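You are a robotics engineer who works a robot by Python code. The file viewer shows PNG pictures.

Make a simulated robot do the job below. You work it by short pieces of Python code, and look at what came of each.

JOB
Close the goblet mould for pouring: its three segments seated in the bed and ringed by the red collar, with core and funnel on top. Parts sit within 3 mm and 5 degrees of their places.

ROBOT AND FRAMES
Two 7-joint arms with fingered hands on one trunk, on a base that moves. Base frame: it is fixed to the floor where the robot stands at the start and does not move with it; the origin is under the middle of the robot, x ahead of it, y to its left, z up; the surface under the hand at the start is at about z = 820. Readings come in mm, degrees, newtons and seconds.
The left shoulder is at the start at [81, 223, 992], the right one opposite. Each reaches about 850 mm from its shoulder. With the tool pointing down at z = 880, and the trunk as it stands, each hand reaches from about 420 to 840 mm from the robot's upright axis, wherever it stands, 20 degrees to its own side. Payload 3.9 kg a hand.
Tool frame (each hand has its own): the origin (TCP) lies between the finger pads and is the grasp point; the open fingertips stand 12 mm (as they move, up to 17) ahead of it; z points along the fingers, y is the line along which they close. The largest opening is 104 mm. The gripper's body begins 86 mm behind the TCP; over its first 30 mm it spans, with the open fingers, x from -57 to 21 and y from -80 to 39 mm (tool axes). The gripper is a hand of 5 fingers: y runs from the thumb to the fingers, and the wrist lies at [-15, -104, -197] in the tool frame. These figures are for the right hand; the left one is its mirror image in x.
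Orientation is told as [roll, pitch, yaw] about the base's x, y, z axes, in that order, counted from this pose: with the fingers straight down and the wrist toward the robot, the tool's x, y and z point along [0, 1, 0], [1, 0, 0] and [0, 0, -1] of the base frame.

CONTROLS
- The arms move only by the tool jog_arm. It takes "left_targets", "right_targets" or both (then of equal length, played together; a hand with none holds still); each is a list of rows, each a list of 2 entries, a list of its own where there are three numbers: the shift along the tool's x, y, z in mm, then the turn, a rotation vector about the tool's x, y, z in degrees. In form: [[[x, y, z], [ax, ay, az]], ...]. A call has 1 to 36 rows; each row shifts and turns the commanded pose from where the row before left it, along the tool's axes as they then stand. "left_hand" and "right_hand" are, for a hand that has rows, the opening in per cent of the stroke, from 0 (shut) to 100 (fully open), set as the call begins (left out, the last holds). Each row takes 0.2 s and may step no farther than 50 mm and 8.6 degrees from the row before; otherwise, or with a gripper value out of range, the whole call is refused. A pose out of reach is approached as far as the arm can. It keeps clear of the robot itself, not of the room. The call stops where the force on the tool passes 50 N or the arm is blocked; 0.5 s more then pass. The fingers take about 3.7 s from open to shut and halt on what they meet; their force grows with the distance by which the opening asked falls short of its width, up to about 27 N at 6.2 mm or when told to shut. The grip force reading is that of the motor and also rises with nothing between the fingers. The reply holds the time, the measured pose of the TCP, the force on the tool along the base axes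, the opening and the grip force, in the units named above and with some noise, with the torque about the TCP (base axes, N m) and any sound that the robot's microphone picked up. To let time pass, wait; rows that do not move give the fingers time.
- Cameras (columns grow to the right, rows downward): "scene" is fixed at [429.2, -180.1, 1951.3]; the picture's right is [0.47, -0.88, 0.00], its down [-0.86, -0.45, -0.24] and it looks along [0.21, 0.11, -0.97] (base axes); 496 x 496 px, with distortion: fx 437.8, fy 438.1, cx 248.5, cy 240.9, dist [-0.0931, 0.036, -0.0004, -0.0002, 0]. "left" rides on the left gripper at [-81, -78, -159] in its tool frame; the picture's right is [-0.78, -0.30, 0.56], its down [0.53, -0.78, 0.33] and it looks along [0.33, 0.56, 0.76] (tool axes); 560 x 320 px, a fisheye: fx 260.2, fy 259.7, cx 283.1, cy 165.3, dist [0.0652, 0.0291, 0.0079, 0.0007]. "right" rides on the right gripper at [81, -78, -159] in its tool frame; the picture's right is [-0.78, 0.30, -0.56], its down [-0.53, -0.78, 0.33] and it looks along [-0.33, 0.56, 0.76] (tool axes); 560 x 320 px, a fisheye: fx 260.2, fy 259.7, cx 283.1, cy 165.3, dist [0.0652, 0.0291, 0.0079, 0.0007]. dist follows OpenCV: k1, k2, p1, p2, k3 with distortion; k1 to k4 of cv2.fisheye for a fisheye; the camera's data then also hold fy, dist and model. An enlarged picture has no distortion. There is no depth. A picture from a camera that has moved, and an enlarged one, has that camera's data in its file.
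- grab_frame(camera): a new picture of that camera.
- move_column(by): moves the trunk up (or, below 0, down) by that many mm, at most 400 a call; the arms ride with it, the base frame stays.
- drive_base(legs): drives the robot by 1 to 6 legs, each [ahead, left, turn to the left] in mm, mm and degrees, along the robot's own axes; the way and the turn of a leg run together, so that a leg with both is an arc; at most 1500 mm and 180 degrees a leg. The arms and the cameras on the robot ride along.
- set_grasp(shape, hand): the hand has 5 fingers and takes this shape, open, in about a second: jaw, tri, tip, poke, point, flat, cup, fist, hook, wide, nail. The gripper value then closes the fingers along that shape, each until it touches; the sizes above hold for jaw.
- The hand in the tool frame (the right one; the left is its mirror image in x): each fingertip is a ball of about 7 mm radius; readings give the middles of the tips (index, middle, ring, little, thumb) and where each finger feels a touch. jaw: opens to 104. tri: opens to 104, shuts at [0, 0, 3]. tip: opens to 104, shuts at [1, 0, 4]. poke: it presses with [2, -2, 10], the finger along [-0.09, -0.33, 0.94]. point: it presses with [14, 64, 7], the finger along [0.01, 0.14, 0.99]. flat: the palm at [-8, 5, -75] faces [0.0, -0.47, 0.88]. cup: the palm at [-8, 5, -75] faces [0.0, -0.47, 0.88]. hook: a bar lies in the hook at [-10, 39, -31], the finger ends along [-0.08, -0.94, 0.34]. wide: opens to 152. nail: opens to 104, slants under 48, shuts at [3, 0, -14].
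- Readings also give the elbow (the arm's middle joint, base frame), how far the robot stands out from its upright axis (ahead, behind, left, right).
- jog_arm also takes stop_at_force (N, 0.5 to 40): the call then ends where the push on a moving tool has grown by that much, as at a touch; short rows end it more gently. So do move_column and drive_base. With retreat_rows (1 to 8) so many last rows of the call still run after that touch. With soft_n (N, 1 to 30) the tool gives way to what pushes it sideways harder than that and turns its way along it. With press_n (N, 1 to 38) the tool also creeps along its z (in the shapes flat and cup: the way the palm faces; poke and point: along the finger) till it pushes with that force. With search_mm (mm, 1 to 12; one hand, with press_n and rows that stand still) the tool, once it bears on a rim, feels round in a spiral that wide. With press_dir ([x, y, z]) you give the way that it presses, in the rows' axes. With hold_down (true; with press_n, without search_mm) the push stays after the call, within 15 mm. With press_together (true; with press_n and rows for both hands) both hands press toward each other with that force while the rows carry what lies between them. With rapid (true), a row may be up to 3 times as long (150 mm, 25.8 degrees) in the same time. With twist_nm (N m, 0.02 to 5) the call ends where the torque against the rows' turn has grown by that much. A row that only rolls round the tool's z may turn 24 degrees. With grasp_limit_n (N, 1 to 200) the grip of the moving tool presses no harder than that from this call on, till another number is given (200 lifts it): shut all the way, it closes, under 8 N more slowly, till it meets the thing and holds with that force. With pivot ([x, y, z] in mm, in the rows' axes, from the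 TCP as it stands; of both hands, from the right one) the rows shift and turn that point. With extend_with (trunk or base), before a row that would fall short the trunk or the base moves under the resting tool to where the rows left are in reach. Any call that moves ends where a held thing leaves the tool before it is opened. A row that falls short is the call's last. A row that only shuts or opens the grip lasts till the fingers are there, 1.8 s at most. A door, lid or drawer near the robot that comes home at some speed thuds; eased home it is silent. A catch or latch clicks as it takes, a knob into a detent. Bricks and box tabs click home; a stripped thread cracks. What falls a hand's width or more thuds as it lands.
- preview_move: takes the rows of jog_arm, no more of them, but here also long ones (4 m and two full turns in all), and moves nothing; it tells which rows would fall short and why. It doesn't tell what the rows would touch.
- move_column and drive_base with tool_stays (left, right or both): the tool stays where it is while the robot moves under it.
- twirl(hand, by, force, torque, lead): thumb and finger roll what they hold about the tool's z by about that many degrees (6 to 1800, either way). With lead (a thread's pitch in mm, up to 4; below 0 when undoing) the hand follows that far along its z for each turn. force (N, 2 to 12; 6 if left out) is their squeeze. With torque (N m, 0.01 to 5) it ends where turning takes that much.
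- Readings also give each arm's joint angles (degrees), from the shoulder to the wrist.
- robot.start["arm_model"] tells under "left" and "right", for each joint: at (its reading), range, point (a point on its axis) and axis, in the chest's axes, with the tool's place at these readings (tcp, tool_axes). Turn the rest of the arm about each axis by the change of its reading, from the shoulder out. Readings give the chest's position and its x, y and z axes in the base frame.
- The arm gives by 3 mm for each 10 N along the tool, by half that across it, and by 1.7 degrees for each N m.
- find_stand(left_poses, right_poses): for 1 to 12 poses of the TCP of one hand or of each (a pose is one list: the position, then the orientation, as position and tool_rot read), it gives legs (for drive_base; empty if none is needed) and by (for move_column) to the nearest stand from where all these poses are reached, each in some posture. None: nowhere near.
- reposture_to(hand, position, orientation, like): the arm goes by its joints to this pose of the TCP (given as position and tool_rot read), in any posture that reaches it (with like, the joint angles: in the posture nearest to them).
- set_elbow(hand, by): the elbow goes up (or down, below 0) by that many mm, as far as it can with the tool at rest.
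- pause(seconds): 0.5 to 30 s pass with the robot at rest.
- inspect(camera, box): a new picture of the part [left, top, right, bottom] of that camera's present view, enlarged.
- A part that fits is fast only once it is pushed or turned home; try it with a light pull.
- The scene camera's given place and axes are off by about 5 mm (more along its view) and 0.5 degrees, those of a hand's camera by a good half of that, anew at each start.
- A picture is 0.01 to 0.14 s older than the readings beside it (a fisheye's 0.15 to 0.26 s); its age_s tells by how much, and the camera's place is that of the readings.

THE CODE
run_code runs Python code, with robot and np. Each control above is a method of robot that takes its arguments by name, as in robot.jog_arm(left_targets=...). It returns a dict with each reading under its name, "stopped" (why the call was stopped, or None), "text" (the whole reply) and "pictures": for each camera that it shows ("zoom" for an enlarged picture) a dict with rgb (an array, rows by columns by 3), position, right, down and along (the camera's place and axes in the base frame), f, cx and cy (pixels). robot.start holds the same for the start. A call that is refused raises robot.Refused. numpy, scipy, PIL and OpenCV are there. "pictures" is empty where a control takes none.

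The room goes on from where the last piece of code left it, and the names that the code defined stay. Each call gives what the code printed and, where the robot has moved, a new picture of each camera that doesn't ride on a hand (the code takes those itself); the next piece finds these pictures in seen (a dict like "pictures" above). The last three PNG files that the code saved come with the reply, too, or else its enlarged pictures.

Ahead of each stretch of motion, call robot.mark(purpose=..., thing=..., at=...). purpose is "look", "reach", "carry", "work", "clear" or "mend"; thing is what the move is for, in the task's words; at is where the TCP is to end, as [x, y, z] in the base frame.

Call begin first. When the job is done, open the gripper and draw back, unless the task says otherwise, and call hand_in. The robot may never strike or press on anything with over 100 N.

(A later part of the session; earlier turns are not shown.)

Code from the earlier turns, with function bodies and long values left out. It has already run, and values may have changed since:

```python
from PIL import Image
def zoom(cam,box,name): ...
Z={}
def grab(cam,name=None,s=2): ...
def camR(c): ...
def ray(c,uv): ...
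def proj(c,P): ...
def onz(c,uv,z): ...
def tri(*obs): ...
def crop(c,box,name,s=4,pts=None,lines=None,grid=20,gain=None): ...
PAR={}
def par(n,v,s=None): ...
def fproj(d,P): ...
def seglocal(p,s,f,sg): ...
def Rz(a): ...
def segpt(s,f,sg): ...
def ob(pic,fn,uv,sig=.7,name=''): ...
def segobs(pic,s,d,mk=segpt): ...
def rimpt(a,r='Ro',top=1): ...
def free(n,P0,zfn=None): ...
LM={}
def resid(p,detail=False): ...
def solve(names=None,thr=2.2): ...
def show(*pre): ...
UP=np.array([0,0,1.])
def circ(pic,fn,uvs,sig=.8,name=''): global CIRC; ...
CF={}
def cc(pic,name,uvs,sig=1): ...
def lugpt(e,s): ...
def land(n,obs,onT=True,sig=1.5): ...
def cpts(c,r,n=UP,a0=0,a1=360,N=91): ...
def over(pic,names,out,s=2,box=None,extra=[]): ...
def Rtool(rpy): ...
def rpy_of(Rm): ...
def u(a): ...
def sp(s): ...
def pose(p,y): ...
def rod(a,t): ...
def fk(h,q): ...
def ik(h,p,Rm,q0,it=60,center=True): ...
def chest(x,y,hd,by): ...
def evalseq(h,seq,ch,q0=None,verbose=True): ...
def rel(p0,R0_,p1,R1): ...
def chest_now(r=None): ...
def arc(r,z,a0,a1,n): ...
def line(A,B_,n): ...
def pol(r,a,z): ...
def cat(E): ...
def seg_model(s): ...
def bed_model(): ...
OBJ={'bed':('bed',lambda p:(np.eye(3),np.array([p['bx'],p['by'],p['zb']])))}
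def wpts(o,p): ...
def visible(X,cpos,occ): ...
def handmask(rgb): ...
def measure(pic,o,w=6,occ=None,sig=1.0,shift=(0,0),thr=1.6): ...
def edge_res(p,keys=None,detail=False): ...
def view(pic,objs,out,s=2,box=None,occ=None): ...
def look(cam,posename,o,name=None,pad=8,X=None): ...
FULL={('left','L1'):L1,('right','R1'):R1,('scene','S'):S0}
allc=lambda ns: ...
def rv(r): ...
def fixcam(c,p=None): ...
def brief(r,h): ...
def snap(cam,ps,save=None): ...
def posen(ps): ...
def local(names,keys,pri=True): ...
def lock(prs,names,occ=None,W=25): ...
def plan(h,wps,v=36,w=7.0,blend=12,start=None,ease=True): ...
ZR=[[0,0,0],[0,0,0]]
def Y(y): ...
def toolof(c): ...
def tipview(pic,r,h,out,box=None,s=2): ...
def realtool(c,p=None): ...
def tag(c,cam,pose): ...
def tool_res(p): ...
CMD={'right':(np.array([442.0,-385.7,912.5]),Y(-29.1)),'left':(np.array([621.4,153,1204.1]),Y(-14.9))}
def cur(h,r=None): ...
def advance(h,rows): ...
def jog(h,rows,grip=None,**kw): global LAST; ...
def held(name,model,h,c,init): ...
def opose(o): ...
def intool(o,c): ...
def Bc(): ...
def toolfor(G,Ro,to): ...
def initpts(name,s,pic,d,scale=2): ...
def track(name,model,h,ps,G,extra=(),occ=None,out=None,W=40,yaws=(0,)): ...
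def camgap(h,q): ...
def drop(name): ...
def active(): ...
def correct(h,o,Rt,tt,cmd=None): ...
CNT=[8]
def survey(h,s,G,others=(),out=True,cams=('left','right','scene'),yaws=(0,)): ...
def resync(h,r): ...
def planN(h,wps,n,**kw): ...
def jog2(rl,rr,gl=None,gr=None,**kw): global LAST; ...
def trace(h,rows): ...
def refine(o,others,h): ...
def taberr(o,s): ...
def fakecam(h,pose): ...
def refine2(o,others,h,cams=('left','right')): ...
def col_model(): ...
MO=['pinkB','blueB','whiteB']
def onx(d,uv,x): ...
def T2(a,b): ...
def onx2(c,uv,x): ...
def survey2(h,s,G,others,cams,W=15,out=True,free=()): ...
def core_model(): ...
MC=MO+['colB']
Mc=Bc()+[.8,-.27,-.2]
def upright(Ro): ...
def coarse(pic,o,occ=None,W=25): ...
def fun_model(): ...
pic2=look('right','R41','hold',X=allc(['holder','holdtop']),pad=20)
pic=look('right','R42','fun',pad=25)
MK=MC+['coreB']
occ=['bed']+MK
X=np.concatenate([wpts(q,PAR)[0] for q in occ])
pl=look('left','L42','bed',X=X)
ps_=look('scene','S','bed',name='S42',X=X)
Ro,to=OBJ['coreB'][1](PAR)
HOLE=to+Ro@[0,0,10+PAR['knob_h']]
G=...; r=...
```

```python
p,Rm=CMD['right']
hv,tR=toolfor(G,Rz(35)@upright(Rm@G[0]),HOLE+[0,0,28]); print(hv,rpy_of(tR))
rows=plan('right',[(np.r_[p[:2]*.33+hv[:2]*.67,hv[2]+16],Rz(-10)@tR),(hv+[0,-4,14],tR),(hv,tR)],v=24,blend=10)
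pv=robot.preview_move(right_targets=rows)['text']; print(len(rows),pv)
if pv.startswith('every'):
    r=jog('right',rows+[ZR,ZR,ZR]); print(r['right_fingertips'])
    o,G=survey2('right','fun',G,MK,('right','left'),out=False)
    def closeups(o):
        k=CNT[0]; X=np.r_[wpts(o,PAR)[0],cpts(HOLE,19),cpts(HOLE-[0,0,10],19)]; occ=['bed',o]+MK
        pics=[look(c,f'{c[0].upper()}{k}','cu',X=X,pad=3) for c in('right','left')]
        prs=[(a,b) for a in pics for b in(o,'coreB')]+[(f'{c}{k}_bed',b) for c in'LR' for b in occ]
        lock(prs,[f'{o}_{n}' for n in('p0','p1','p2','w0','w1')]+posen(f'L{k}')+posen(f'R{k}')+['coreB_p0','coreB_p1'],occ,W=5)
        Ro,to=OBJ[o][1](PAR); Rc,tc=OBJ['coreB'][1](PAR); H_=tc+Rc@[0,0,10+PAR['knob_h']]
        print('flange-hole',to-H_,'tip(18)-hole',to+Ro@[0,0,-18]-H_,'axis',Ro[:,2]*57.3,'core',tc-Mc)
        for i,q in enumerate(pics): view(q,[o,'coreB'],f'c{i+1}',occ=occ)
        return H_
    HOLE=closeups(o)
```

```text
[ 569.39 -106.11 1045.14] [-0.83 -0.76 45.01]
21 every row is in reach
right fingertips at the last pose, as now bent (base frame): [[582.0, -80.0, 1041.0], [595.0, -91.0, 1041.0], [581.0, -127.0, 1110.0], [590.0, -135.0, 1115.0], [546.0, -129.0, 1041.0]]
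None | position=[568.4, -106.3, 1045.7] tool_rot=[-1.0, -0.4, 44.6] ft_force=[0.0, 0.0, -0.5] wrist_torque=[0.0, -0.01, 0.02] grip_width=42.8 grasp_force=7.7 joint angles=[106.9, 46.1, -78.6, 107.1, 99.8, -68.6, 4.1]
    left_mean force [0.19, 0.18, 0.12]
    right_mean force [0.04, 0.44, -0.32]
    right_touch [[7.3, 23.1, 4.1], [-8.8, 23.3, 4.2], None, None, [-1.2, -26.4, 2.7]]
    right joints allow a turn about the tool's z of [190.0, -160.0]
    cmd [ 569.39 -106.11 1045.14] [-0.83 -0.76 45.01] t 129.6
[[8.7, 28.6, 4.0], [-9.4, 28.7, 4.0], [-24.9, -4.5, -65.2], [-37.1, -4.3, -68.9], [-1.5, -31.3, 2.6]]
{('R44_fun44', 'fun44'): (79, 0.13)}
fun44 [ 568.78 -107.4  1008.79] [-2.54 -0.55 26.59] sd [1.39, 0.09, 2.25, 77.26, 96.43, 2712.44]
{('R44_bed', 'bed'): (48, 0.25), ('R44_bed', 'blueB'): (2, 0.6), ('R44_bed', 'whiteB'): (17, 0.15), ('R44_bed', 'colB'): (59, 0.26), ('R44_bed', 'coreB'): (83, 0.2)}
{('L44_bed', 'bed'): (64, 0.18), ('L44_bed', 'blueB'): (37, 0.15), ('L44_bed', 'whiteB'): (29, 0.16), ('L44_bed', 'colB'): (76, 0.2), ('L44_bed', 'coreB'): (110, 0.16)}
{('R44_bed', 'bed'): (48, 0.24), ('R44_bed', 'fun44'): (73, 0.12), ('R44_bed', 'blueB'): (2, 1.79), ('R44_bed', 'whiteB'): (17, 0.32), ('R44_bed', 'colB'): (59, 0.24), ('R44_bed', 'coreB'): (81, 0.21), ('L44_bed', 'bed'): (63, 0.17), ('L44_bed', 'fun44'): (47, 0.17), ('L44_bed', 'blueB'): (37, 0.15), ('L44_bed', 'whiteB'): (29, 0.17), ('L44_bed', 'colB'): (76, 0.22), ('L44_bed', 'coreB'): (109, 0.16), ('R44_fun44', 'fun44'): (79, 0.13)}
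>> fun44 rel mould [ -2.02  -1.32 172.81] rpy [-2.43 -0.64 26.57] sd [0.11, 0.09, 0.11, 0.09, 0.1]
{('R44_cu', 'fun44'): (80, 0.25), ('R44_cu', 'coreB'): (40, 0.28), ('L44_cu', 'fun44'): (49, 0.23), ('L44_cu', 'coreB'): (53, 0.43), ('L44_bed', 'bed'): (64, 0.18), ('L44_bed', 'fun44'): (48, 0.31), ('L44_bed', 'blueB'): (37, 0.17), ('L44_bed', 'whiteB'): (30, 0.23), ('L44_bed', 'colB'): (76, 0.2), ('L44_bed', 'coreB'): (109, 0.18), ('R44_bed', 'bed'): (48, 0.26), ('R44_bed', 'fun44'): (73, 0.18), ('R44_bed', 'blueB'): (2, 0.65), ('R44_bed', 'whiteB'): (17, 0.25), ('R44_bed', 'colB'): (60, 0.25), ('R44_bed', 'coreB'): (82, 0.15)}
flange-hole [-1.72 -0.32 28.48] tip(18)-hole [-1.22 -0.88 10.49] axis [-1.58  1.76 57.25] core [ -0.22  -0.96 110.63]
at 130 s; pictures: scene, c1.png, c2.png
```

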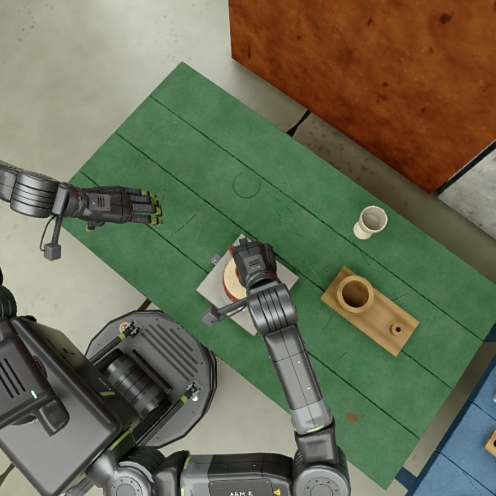

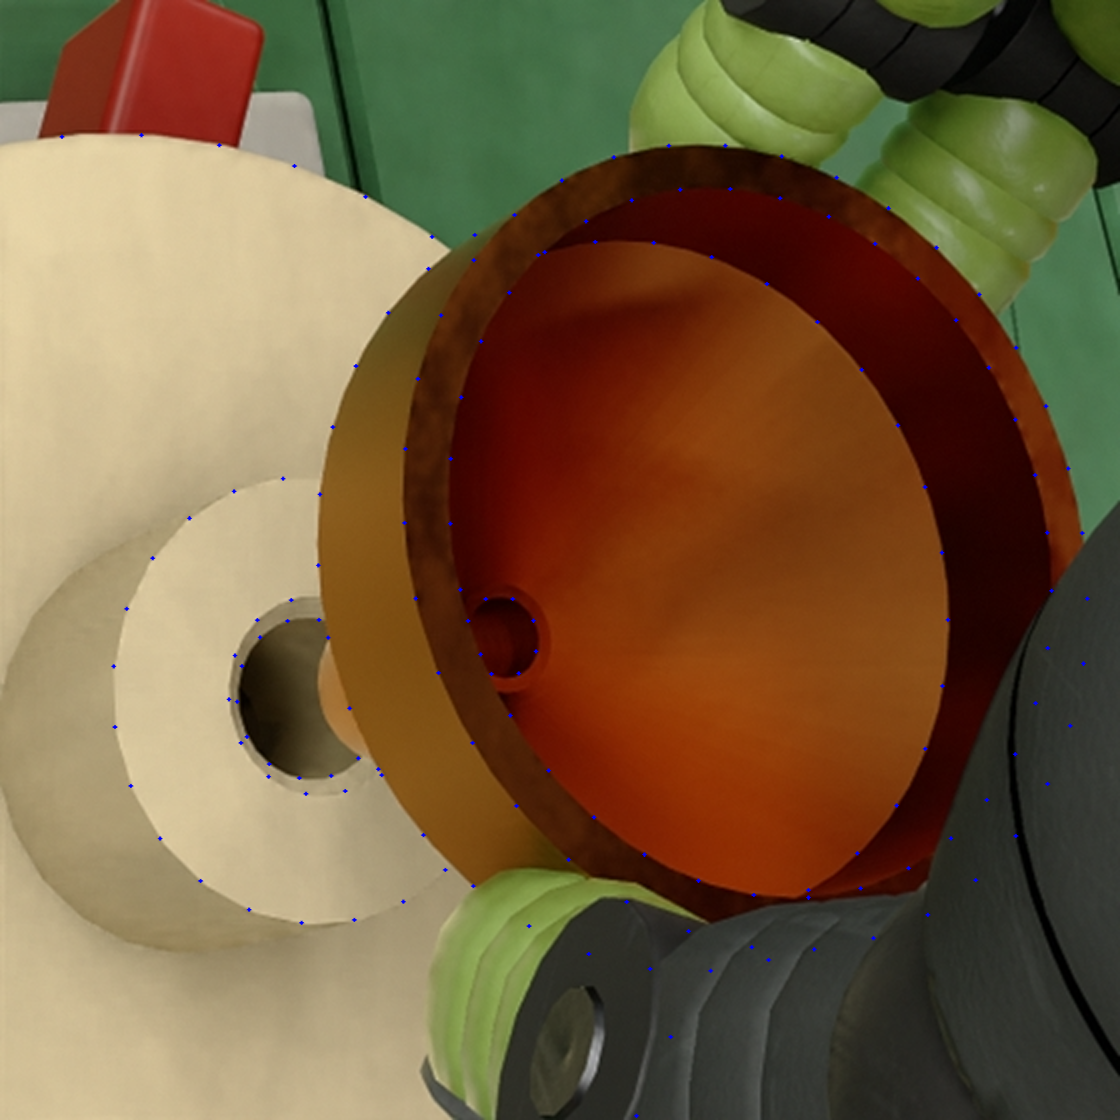

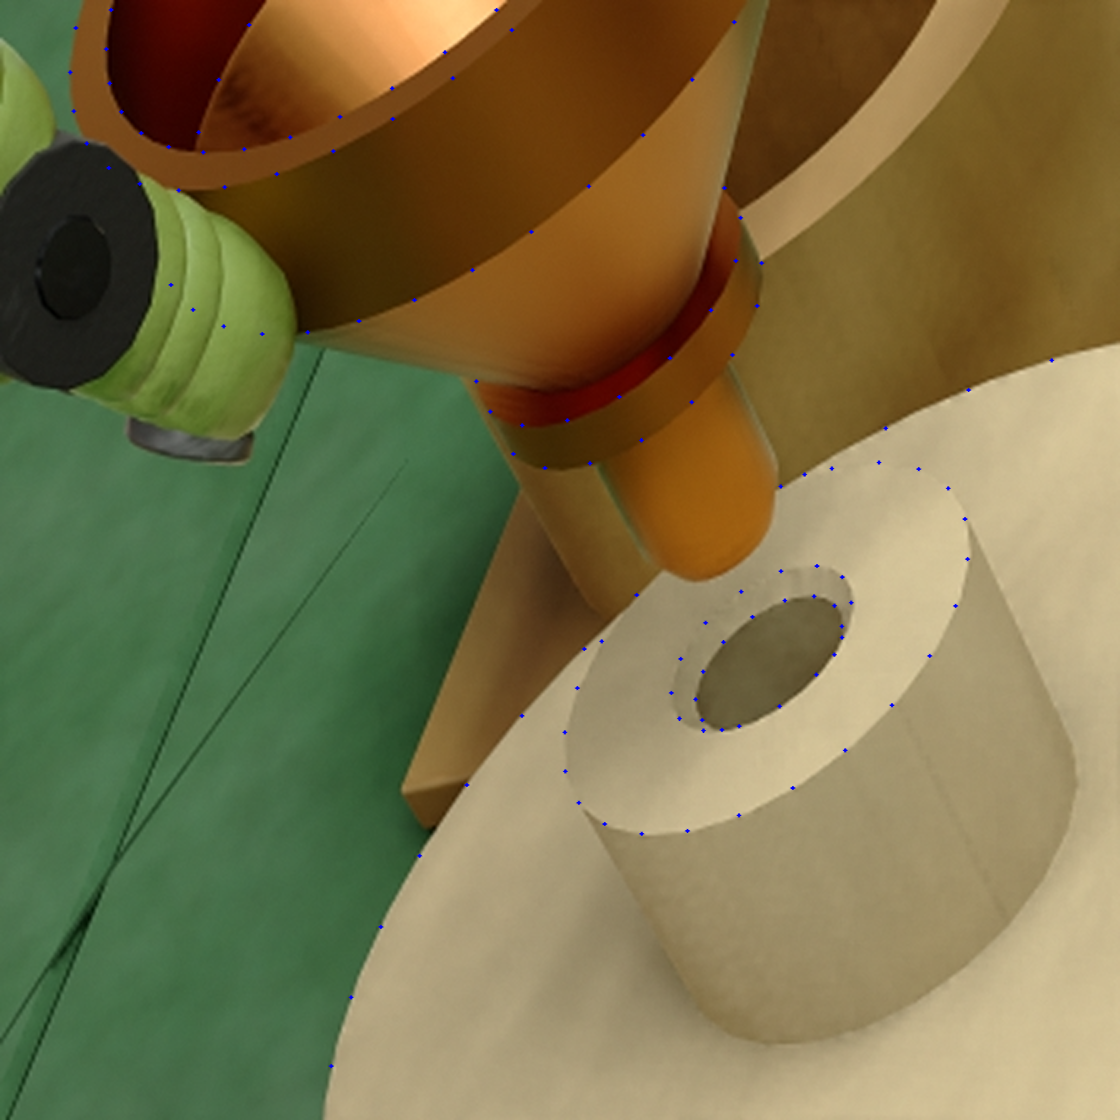

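```python
Ro=OBJ[o][1](PAR)[0]
t1=correct('right',o,upright(Ro),HOLE+[0,0,22]); print(t1[0]-CMD['right'][0]); t2=(t1[0]+[0,0,-22.6],t1[1])
rows=plan('right',[t1],v=4,ease=False)+plan('right',[t2],v=2.6,start=t1,ease=False)
r=jog('right',rows+[ZR,ZR],stop_at_force=3.5); print(r['right_fingertips'])
if r['stopped']: resync('right',r)
drop(o); o,G=survey2('right','fun',G,MK,('right','left'),out=False); HOLE=closeups(o)
```

```text
[ 2.7  -0.77 -6.52]
None | position=[572.0, -105.4, 1016.4] tool_rot=[1.5, -0.7, 44.9] ft_force=[-1.1, -0.8, 2.1] wrist_torque=[0.01, 0.03, 0.01] grip_width=43.3 grasp_force=8.2 joint angles=[103.9, 46.7, -80.2, 106.6, 100.0, -65.5, 2.4]
    left_mean force [0.0, -0.28, 0.18]
    right_mean force [-0.83, 0.23, 2.14]
    right_touch [[7.1, 22.8, 4.9], [-9.4, 22.7, 3.9], None, None, [-0.7, -26.3, 2.4]]
    right joints allow a turn about the tool's z of [190.0, -160.0]
    cmd [ 572.09 -106.88 1016.02] [ 1.53 -0.88 44.97] t 132.4
[[8.7, 28.6, 4.0], [-9.4, 28.7, 4.0], [-24.9, -4.5, -65.2], [-37.1, -4.3, -68.9], [0.4, -32.0, 2.8]]
{('R45_fun45', 'fun45'): (70, 0.17)}
fun45 [ 572.17 -106.62  982.71] [ 0.7   0.34 29.93] sd [1.07, 0.1, 1.91, 43.72, 28.84, 3872.91]
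{('R45_bed', 'bed'): (47, 0.25), ('R45_bed', 'blueB'): (1, 0.39), ('R45_bed', 'whiteB'): (16, 0.07), ('R45_bed', 'colB'): (57, 0.24), ('R45_bed', 'coreB'): (55, 0.25)}
{('L45_bed', 'bed'): (67, 0.16), ('L45_bed', 'blueB'): (37, 0.11), ('L45_bed', 'whiteB'): (31, 0.24), ('L45_bed', 'colB'): (76, 0.17), ('L45_bed', 'coreB'): (79, 0.17)}
{('R45_bed', 'bed'): (47, 0.25), ('R45_bed', 'fun45'): (73, 0.13), ('R45_bed', 'blueB'): (1, 0.38), ('R45_bed', 'whiteB'): (16, 0.13), ('R45_bed', 'colB'): (57, 0.27), ('R45_bed', 'coreB'): (55, 0.23), ('L45_bed', 'bed'): (67, 0.16), ('L45_bed', 'fun45'): (94, 0.08), ('L45_bed', 'blueB'): (37, 0.12), ('L45_bed', 'whiteB'): (31, 0.23), ('L45_bed', 'colB'): (76, 0.17), ('L45_bed', 'coreB'): (79, 0.17), ('R45_fun45', 'fun45'): (70, 0.2)}
>> fun45 rel mould [  0.57  -0.85 144.44] rpy [ 0.73  0.39 29.89] sd [0.1, 0.1, 0.1, 0.1, 0.09]
{('R45_cu', 'fun45'): (70, 0.17), ('R45_cu', 'coreB'): (14, 0.27), ('L45_cu', 'fun45'): (97, 0.12), ('L45_cu', 'coreB'): (25, 0.27), ('L45_bed', 'bed'): (67, 0.18), ('L45_bed', 'fun45'): (94, 0.27), ('L45_bed', 'blueB'): (37, 0.13), ('L45_bed', 'whiteB'): (30, 0.21), ('L45_bed', 'colB'): (76, 0.19), ('L45_bed', 'coreB'): (79, 0.19), ('R45_bed', 'bed'): (47, 0.28), ('R45_bed', 'fun45'): (73, 0.1), ('R45_bed', 'blueB'): (1, 0.48), ('R45_bed', 'whiteB'): (16, 0.15), ('R45_bed', 'colB'): (57, 0.24), ('R45_bed', 'coreB'): (56, 0.27)}
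flange-hole [0.83 0.11 0.09] tip(18)-hole [  0.62   0.25 -17.91] axis [ 0.69 -0.45 57.29] core [ -0.25  -0.95 110.63]
at 132 s; pictures: scene, c1.png, c2.png
```

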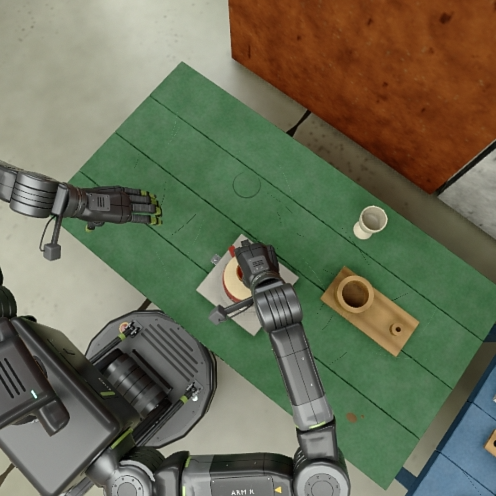

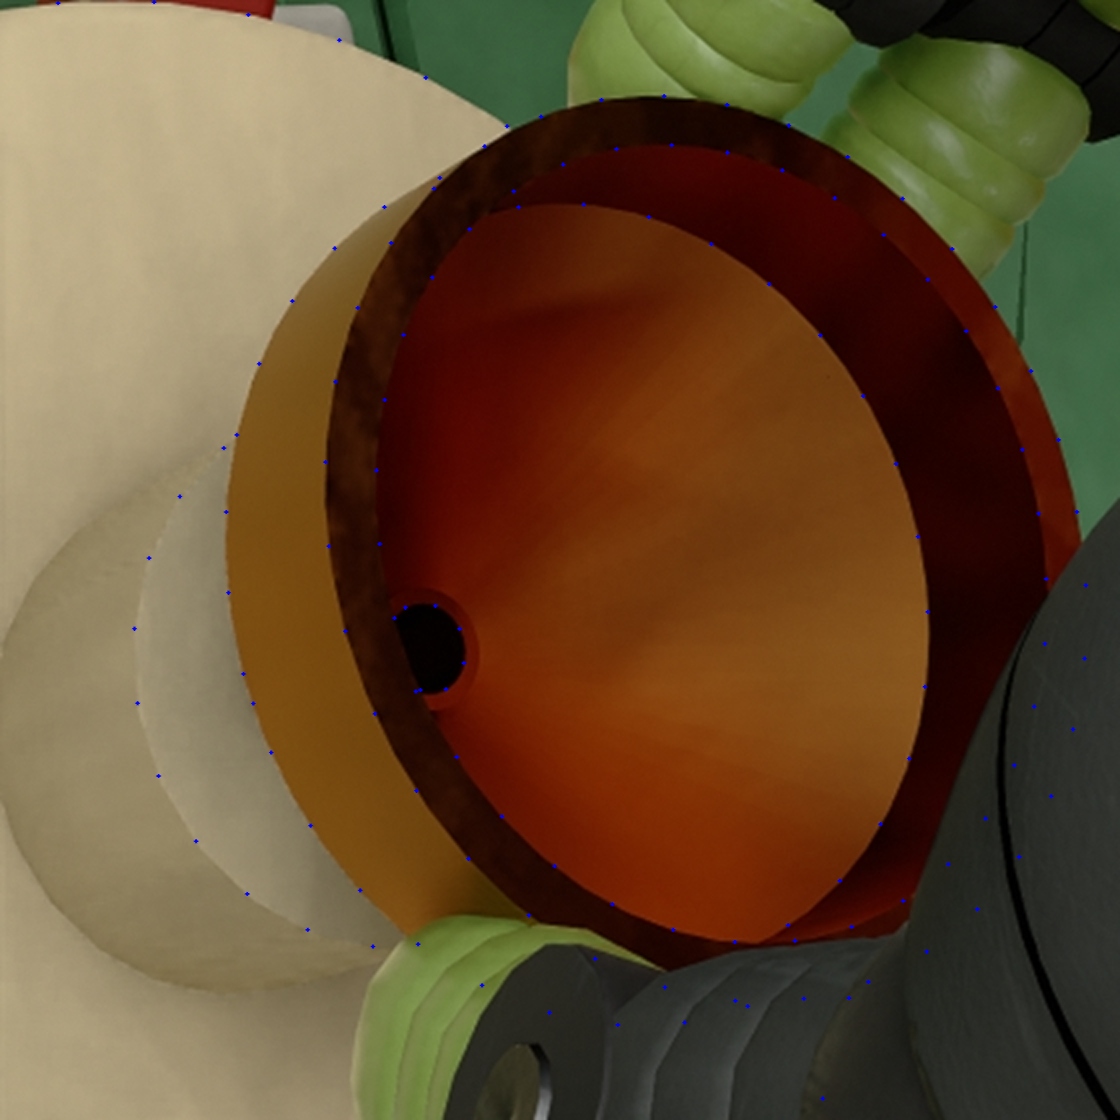

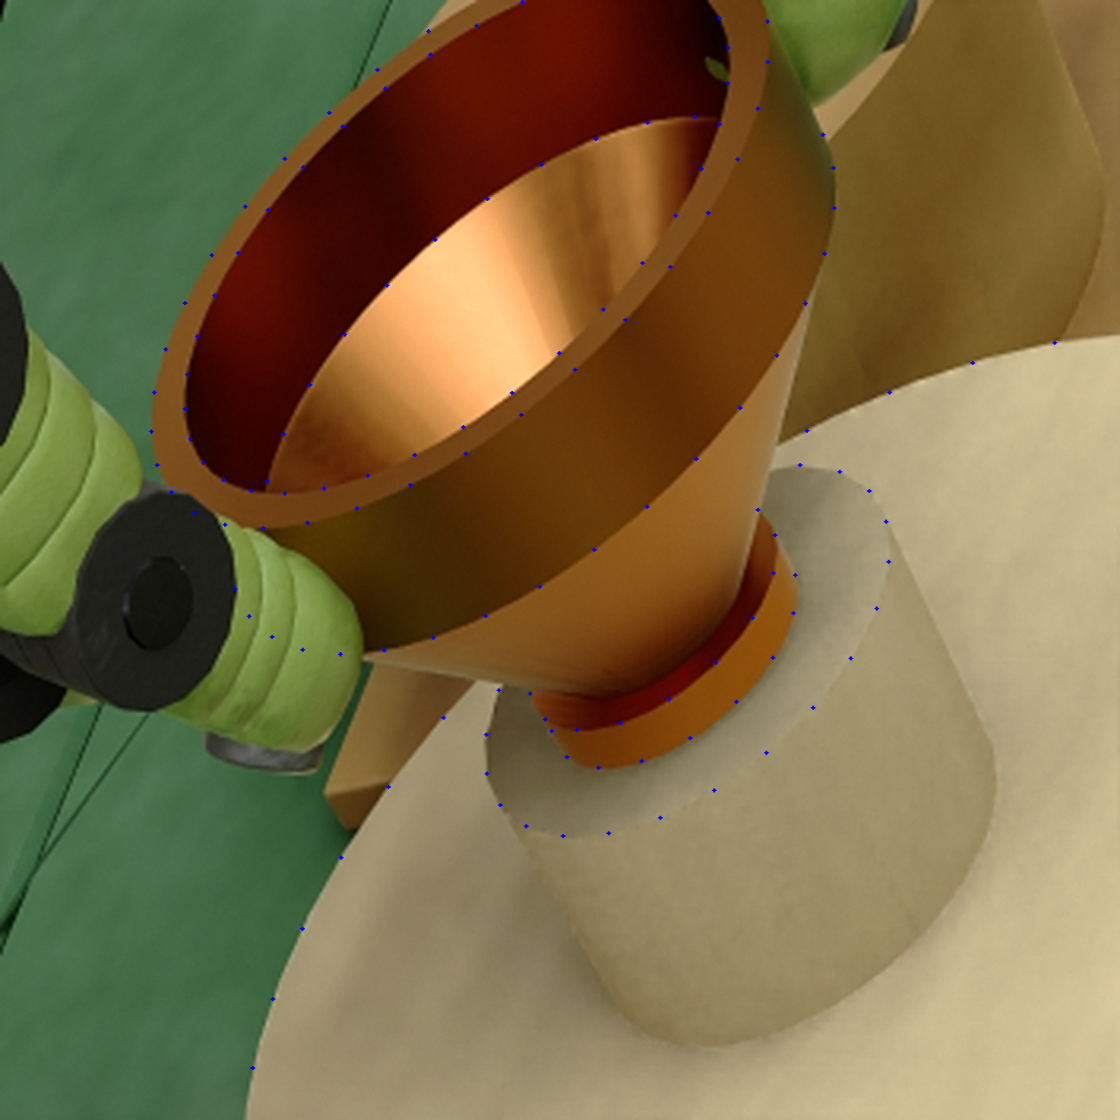

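```python
held('funB','fun','right',None,OBJ[o][1](PAR)); drop(o)
robot.mark(purpose='clear',thing='funnel',at=[560,-310,1110])
r=jog('right',[ZR],grip=70); print(r['right_fingertips'])
if r['right_grip_width']>62:
    p,Rm=CMD['right']
    r=jog('right',plan('right',[(p+[0,0,55],Rm),([560,-310,1110],Y(35))],v=22,blend=12)+[ZR],grip=100)
    CNT[0]=46; snap('left','L46'); snap('right','R46'); ALL=MK+['funB']; occ=['bed']+ALL; X=np.concatenate([wpts(q,PAR)[0] for q in occ])
    pics=[look('left','L46','bed',X=X),look('right','R46','bed',X=X),look('scene','S','bed',name='S46',X=X)]
    lock([(pics[0],q) for q in occ],posen('L46'),occ,W=12); lock([(pics[1],q) for q in occ],posen('R46'),occ,W=12)
    lock([(a,b) for a in pics for b in occ],posen('L46')+posen('R46')+[f'{q}_{n}' for q in ALL for n in('p0','p1','p2','w0','w1')]+[q+'_w2' for q in MC],occ,W=3)
    for q in ALL: print('>>',q,opose(q)[0]-Bc(),opose(q)[1])
    for i,q in enumerate(pics): Image.fromarray(Z[q]['rgb']).save(f'c{i+1}.png')
```

```text
None | position=[572.5, -105.8, 1016.4] tool_rot=[1.5, -0.6, 44.9] ft_force=[-0.2, 0.0, -0.2] wrist_torque=[-0.03, 0.0, 0.0] grip_width=73.1 grasp_force=0.0 joint angles=[103.8, 46.7, -80.3, 106.6, 99.9, -65.4, 2.3]
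    left_mean force [0.2, -0.1, -0.18]
    right_mean force [-0.17, 0.08, 0.69]
    right joints allow a turn about the tool's z of [190.0, -160.0]
    cmd [ 572.09 -106.88 1016.02] [ 1.53 -0.88 44.97] t 134.1
[[8.9, 44.5, 4.3], [-9.4, 43.2, 4.5], [-25.0, -7.5, -55.7], [-37.4, -8.0, -63.2], [-0.8, -44.8, 2.5]]
None | position=[558.6, -308.6, 1110.2] tool_rot=[-0.1, 0.2, 34.8] ft_force=[0.3, 0.3, -1.0] wrist_torque=[-0.02, -0.02, 0.0] grip_width=98.4 grasp_force=0.0 joint angles=[110.8, 59.4, -73.7, 86.0, 108.4, -84.6, -17.7]
    right joints allow a turn about the tool's z of [170.0, -60.0]
    cmd [ 560. -310. 1110.] [ 0.  0. 35.] t 137.4
{('L46_bed', 'bed'): (65, 0.25), ('L46_bed', 'blueB'): (37, 0.12), ('L46_bed', 'whiteB'): (30, 0.15), ('L46_bed', 'colB'): (76, 0.2), ('L46_bed', 'coreB'): (79, 0.46), ('L46_bed', 'funB'): (115, 0.34)}
{('R46_bed', 'bed'): (61, 0.37), ('R46_bed', 'pinkB'): (22, 0.42), ('R46_bed', 'whiteB'): (26, 0.23), ('R46_bed', 'colB'): (66, 0.28), ('R46_bed', 'coreB'): (69, 0.43), ('R46_bed', 'funB'): (114, 0.25)}
{('L46_bed', 'bed'): (65, 0.15), ('L46_bed', 'blueB'): (37, 0.1), ('L46_bed', 'whiteB'): (31, 0.17), ('L46_bed', 'colB'): (76, 0.11), ('L46_bed', 'coreB'): (79, 0.21), ('L46_bed', 'funB'): (114, 0.08), ('R46_bed', 'bed'): (62, 0.28), ('R46_bed', 'pinkB'): (27, 0.2), ('R46_bed', 'whiteB'): (20, 0.12), ('R46_bed', 'colB'): (60, 0.23), ('R46_bed', 'coreB'): (69, 0.2), ('R46_bed', 'funB'): (115, 0.12), ('S46', 'bed'): (63, 0.4), ('S46', 'pinkB'): (12, 0.25), ('S46', 'blueB'): (4, 0.26), ('S46', 'whiteB'): (15, 0.33), ('S46', 'colB'): (63, 0.19), ('S46', 'coreB'): (68, 0.35), ('S46', 'funB'): (115, 0.08)}
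>> pinkB [ 3.19  1.96 -3.67] [  4.51   0.02 -41.69]
>> blueB [ 0.33 -0.01 -1.11] [ 0.72 -0.6  69.99]
>> whiteB [ 0.99 -0.57  0.02] [   0.45    0.18 -170.62]
>> colB [ 0.52 -0.54 55.  ] [ 0.09  0.13 55.53]
>> coreB [  0.71  -1.15 110.55] [-0.16 -0.08 -3.68]
>> funB [  1.49  -0.96 144.27] [ 0.02  0.02 29.89]
at 137 s; pictures: scene, c1.png, c2.png, c3.png
```

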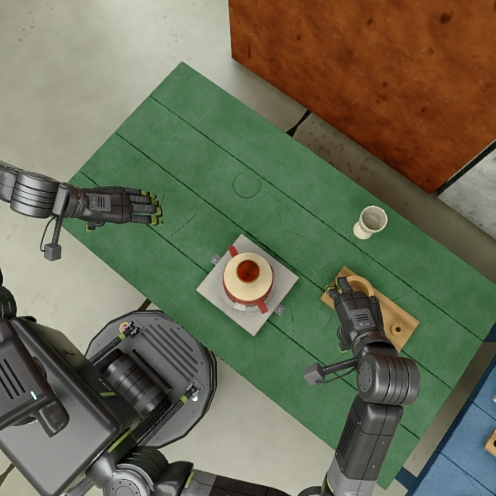

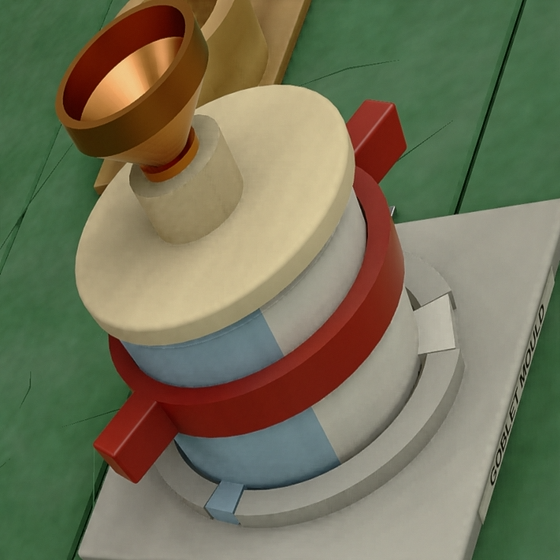

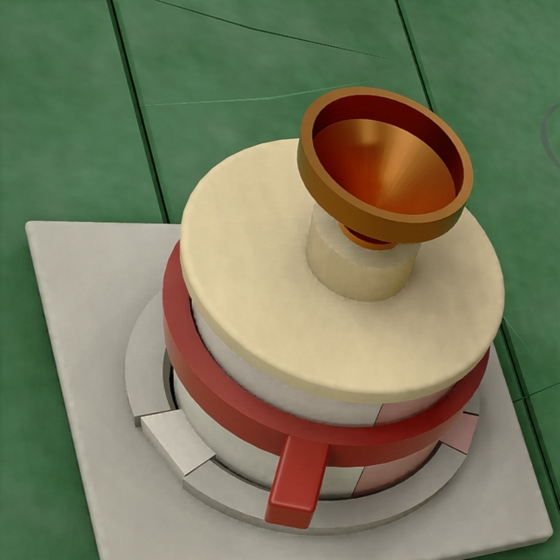

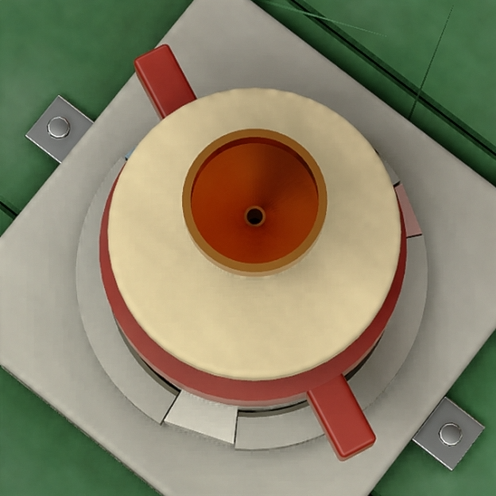

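```python
held('pinkB','pink','right',None,(Rz(-40.92),Bc()+[.85,-.25,-.24]))
held('blueB','blue','right',None,(Rz(70.34),Bc()+[.67,-.18,-.21]))
held('whiteB','white','right',None,(Rz(-170.51),Bc()+[.86,-.35,-.19]))
prs=[(a,b) for a in pics for b in MO]
for a,b in prs: measure(a,b,3,occ)
print({k:(len(v),round(float(np.median(np.abs(v))),2)) for k,v in edge_res(PAR,prs,True).items()})
view(pics[1],['pinkB'],'c1',s=4,box=(300,330,520,530),occ=occ)
g2=robot.inspect(camera='scene',box=[330,180,412,262])['pictures']['zoom']['rgb']; b2=robot.inspect(camera='scene',box=[310,250,430,370])['pictures']['zoom']['rgb']
Image.fromarray(np.vstack([np.hstack([Z['gob']['rgb'],g2]),np.hstack([Z['board']['rgb'],b2])])).save('c2.png')
```

```text
{('L46_bed', 'blueB'): (37, 0.32), ('L46_bed', 'whiteB'): (31, 0.3), ('R46_bed', 'pinkB'): (22, 0.78), ('R46_bed', 'whiteB'): (26, 0.18), ('S46', 'pinkB'): (7, 0.2), ('S46', 'blueB'): (4, 0.29), ('S46', 'whiteB'): (15, 0.23)}
at 137 s; pictures: c1.png, c2.png
```

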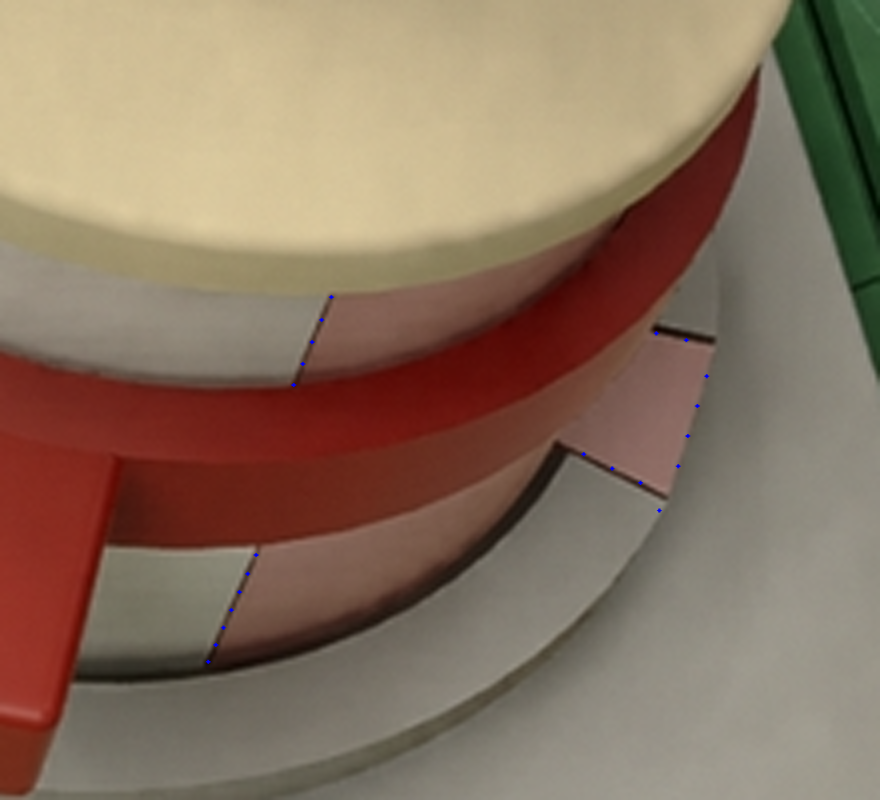

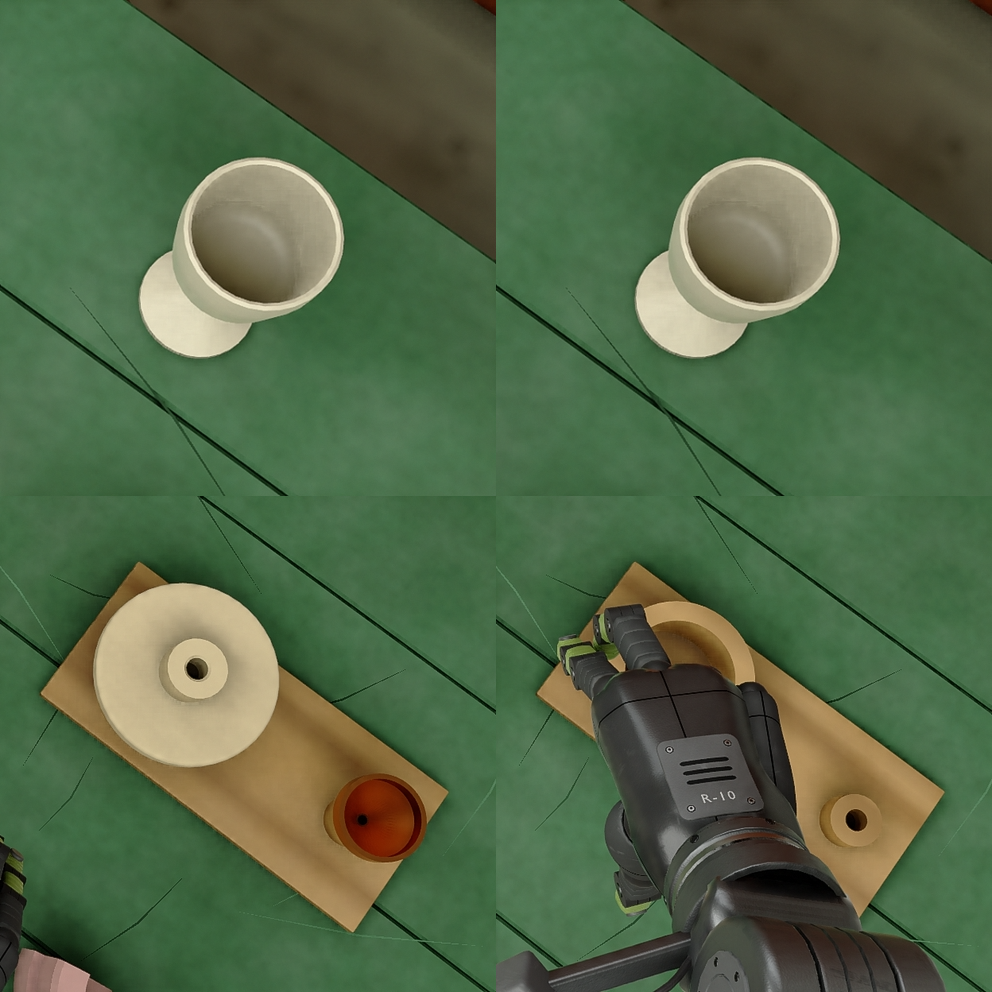

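Request:
hand_in()

```text
Handed in.
```

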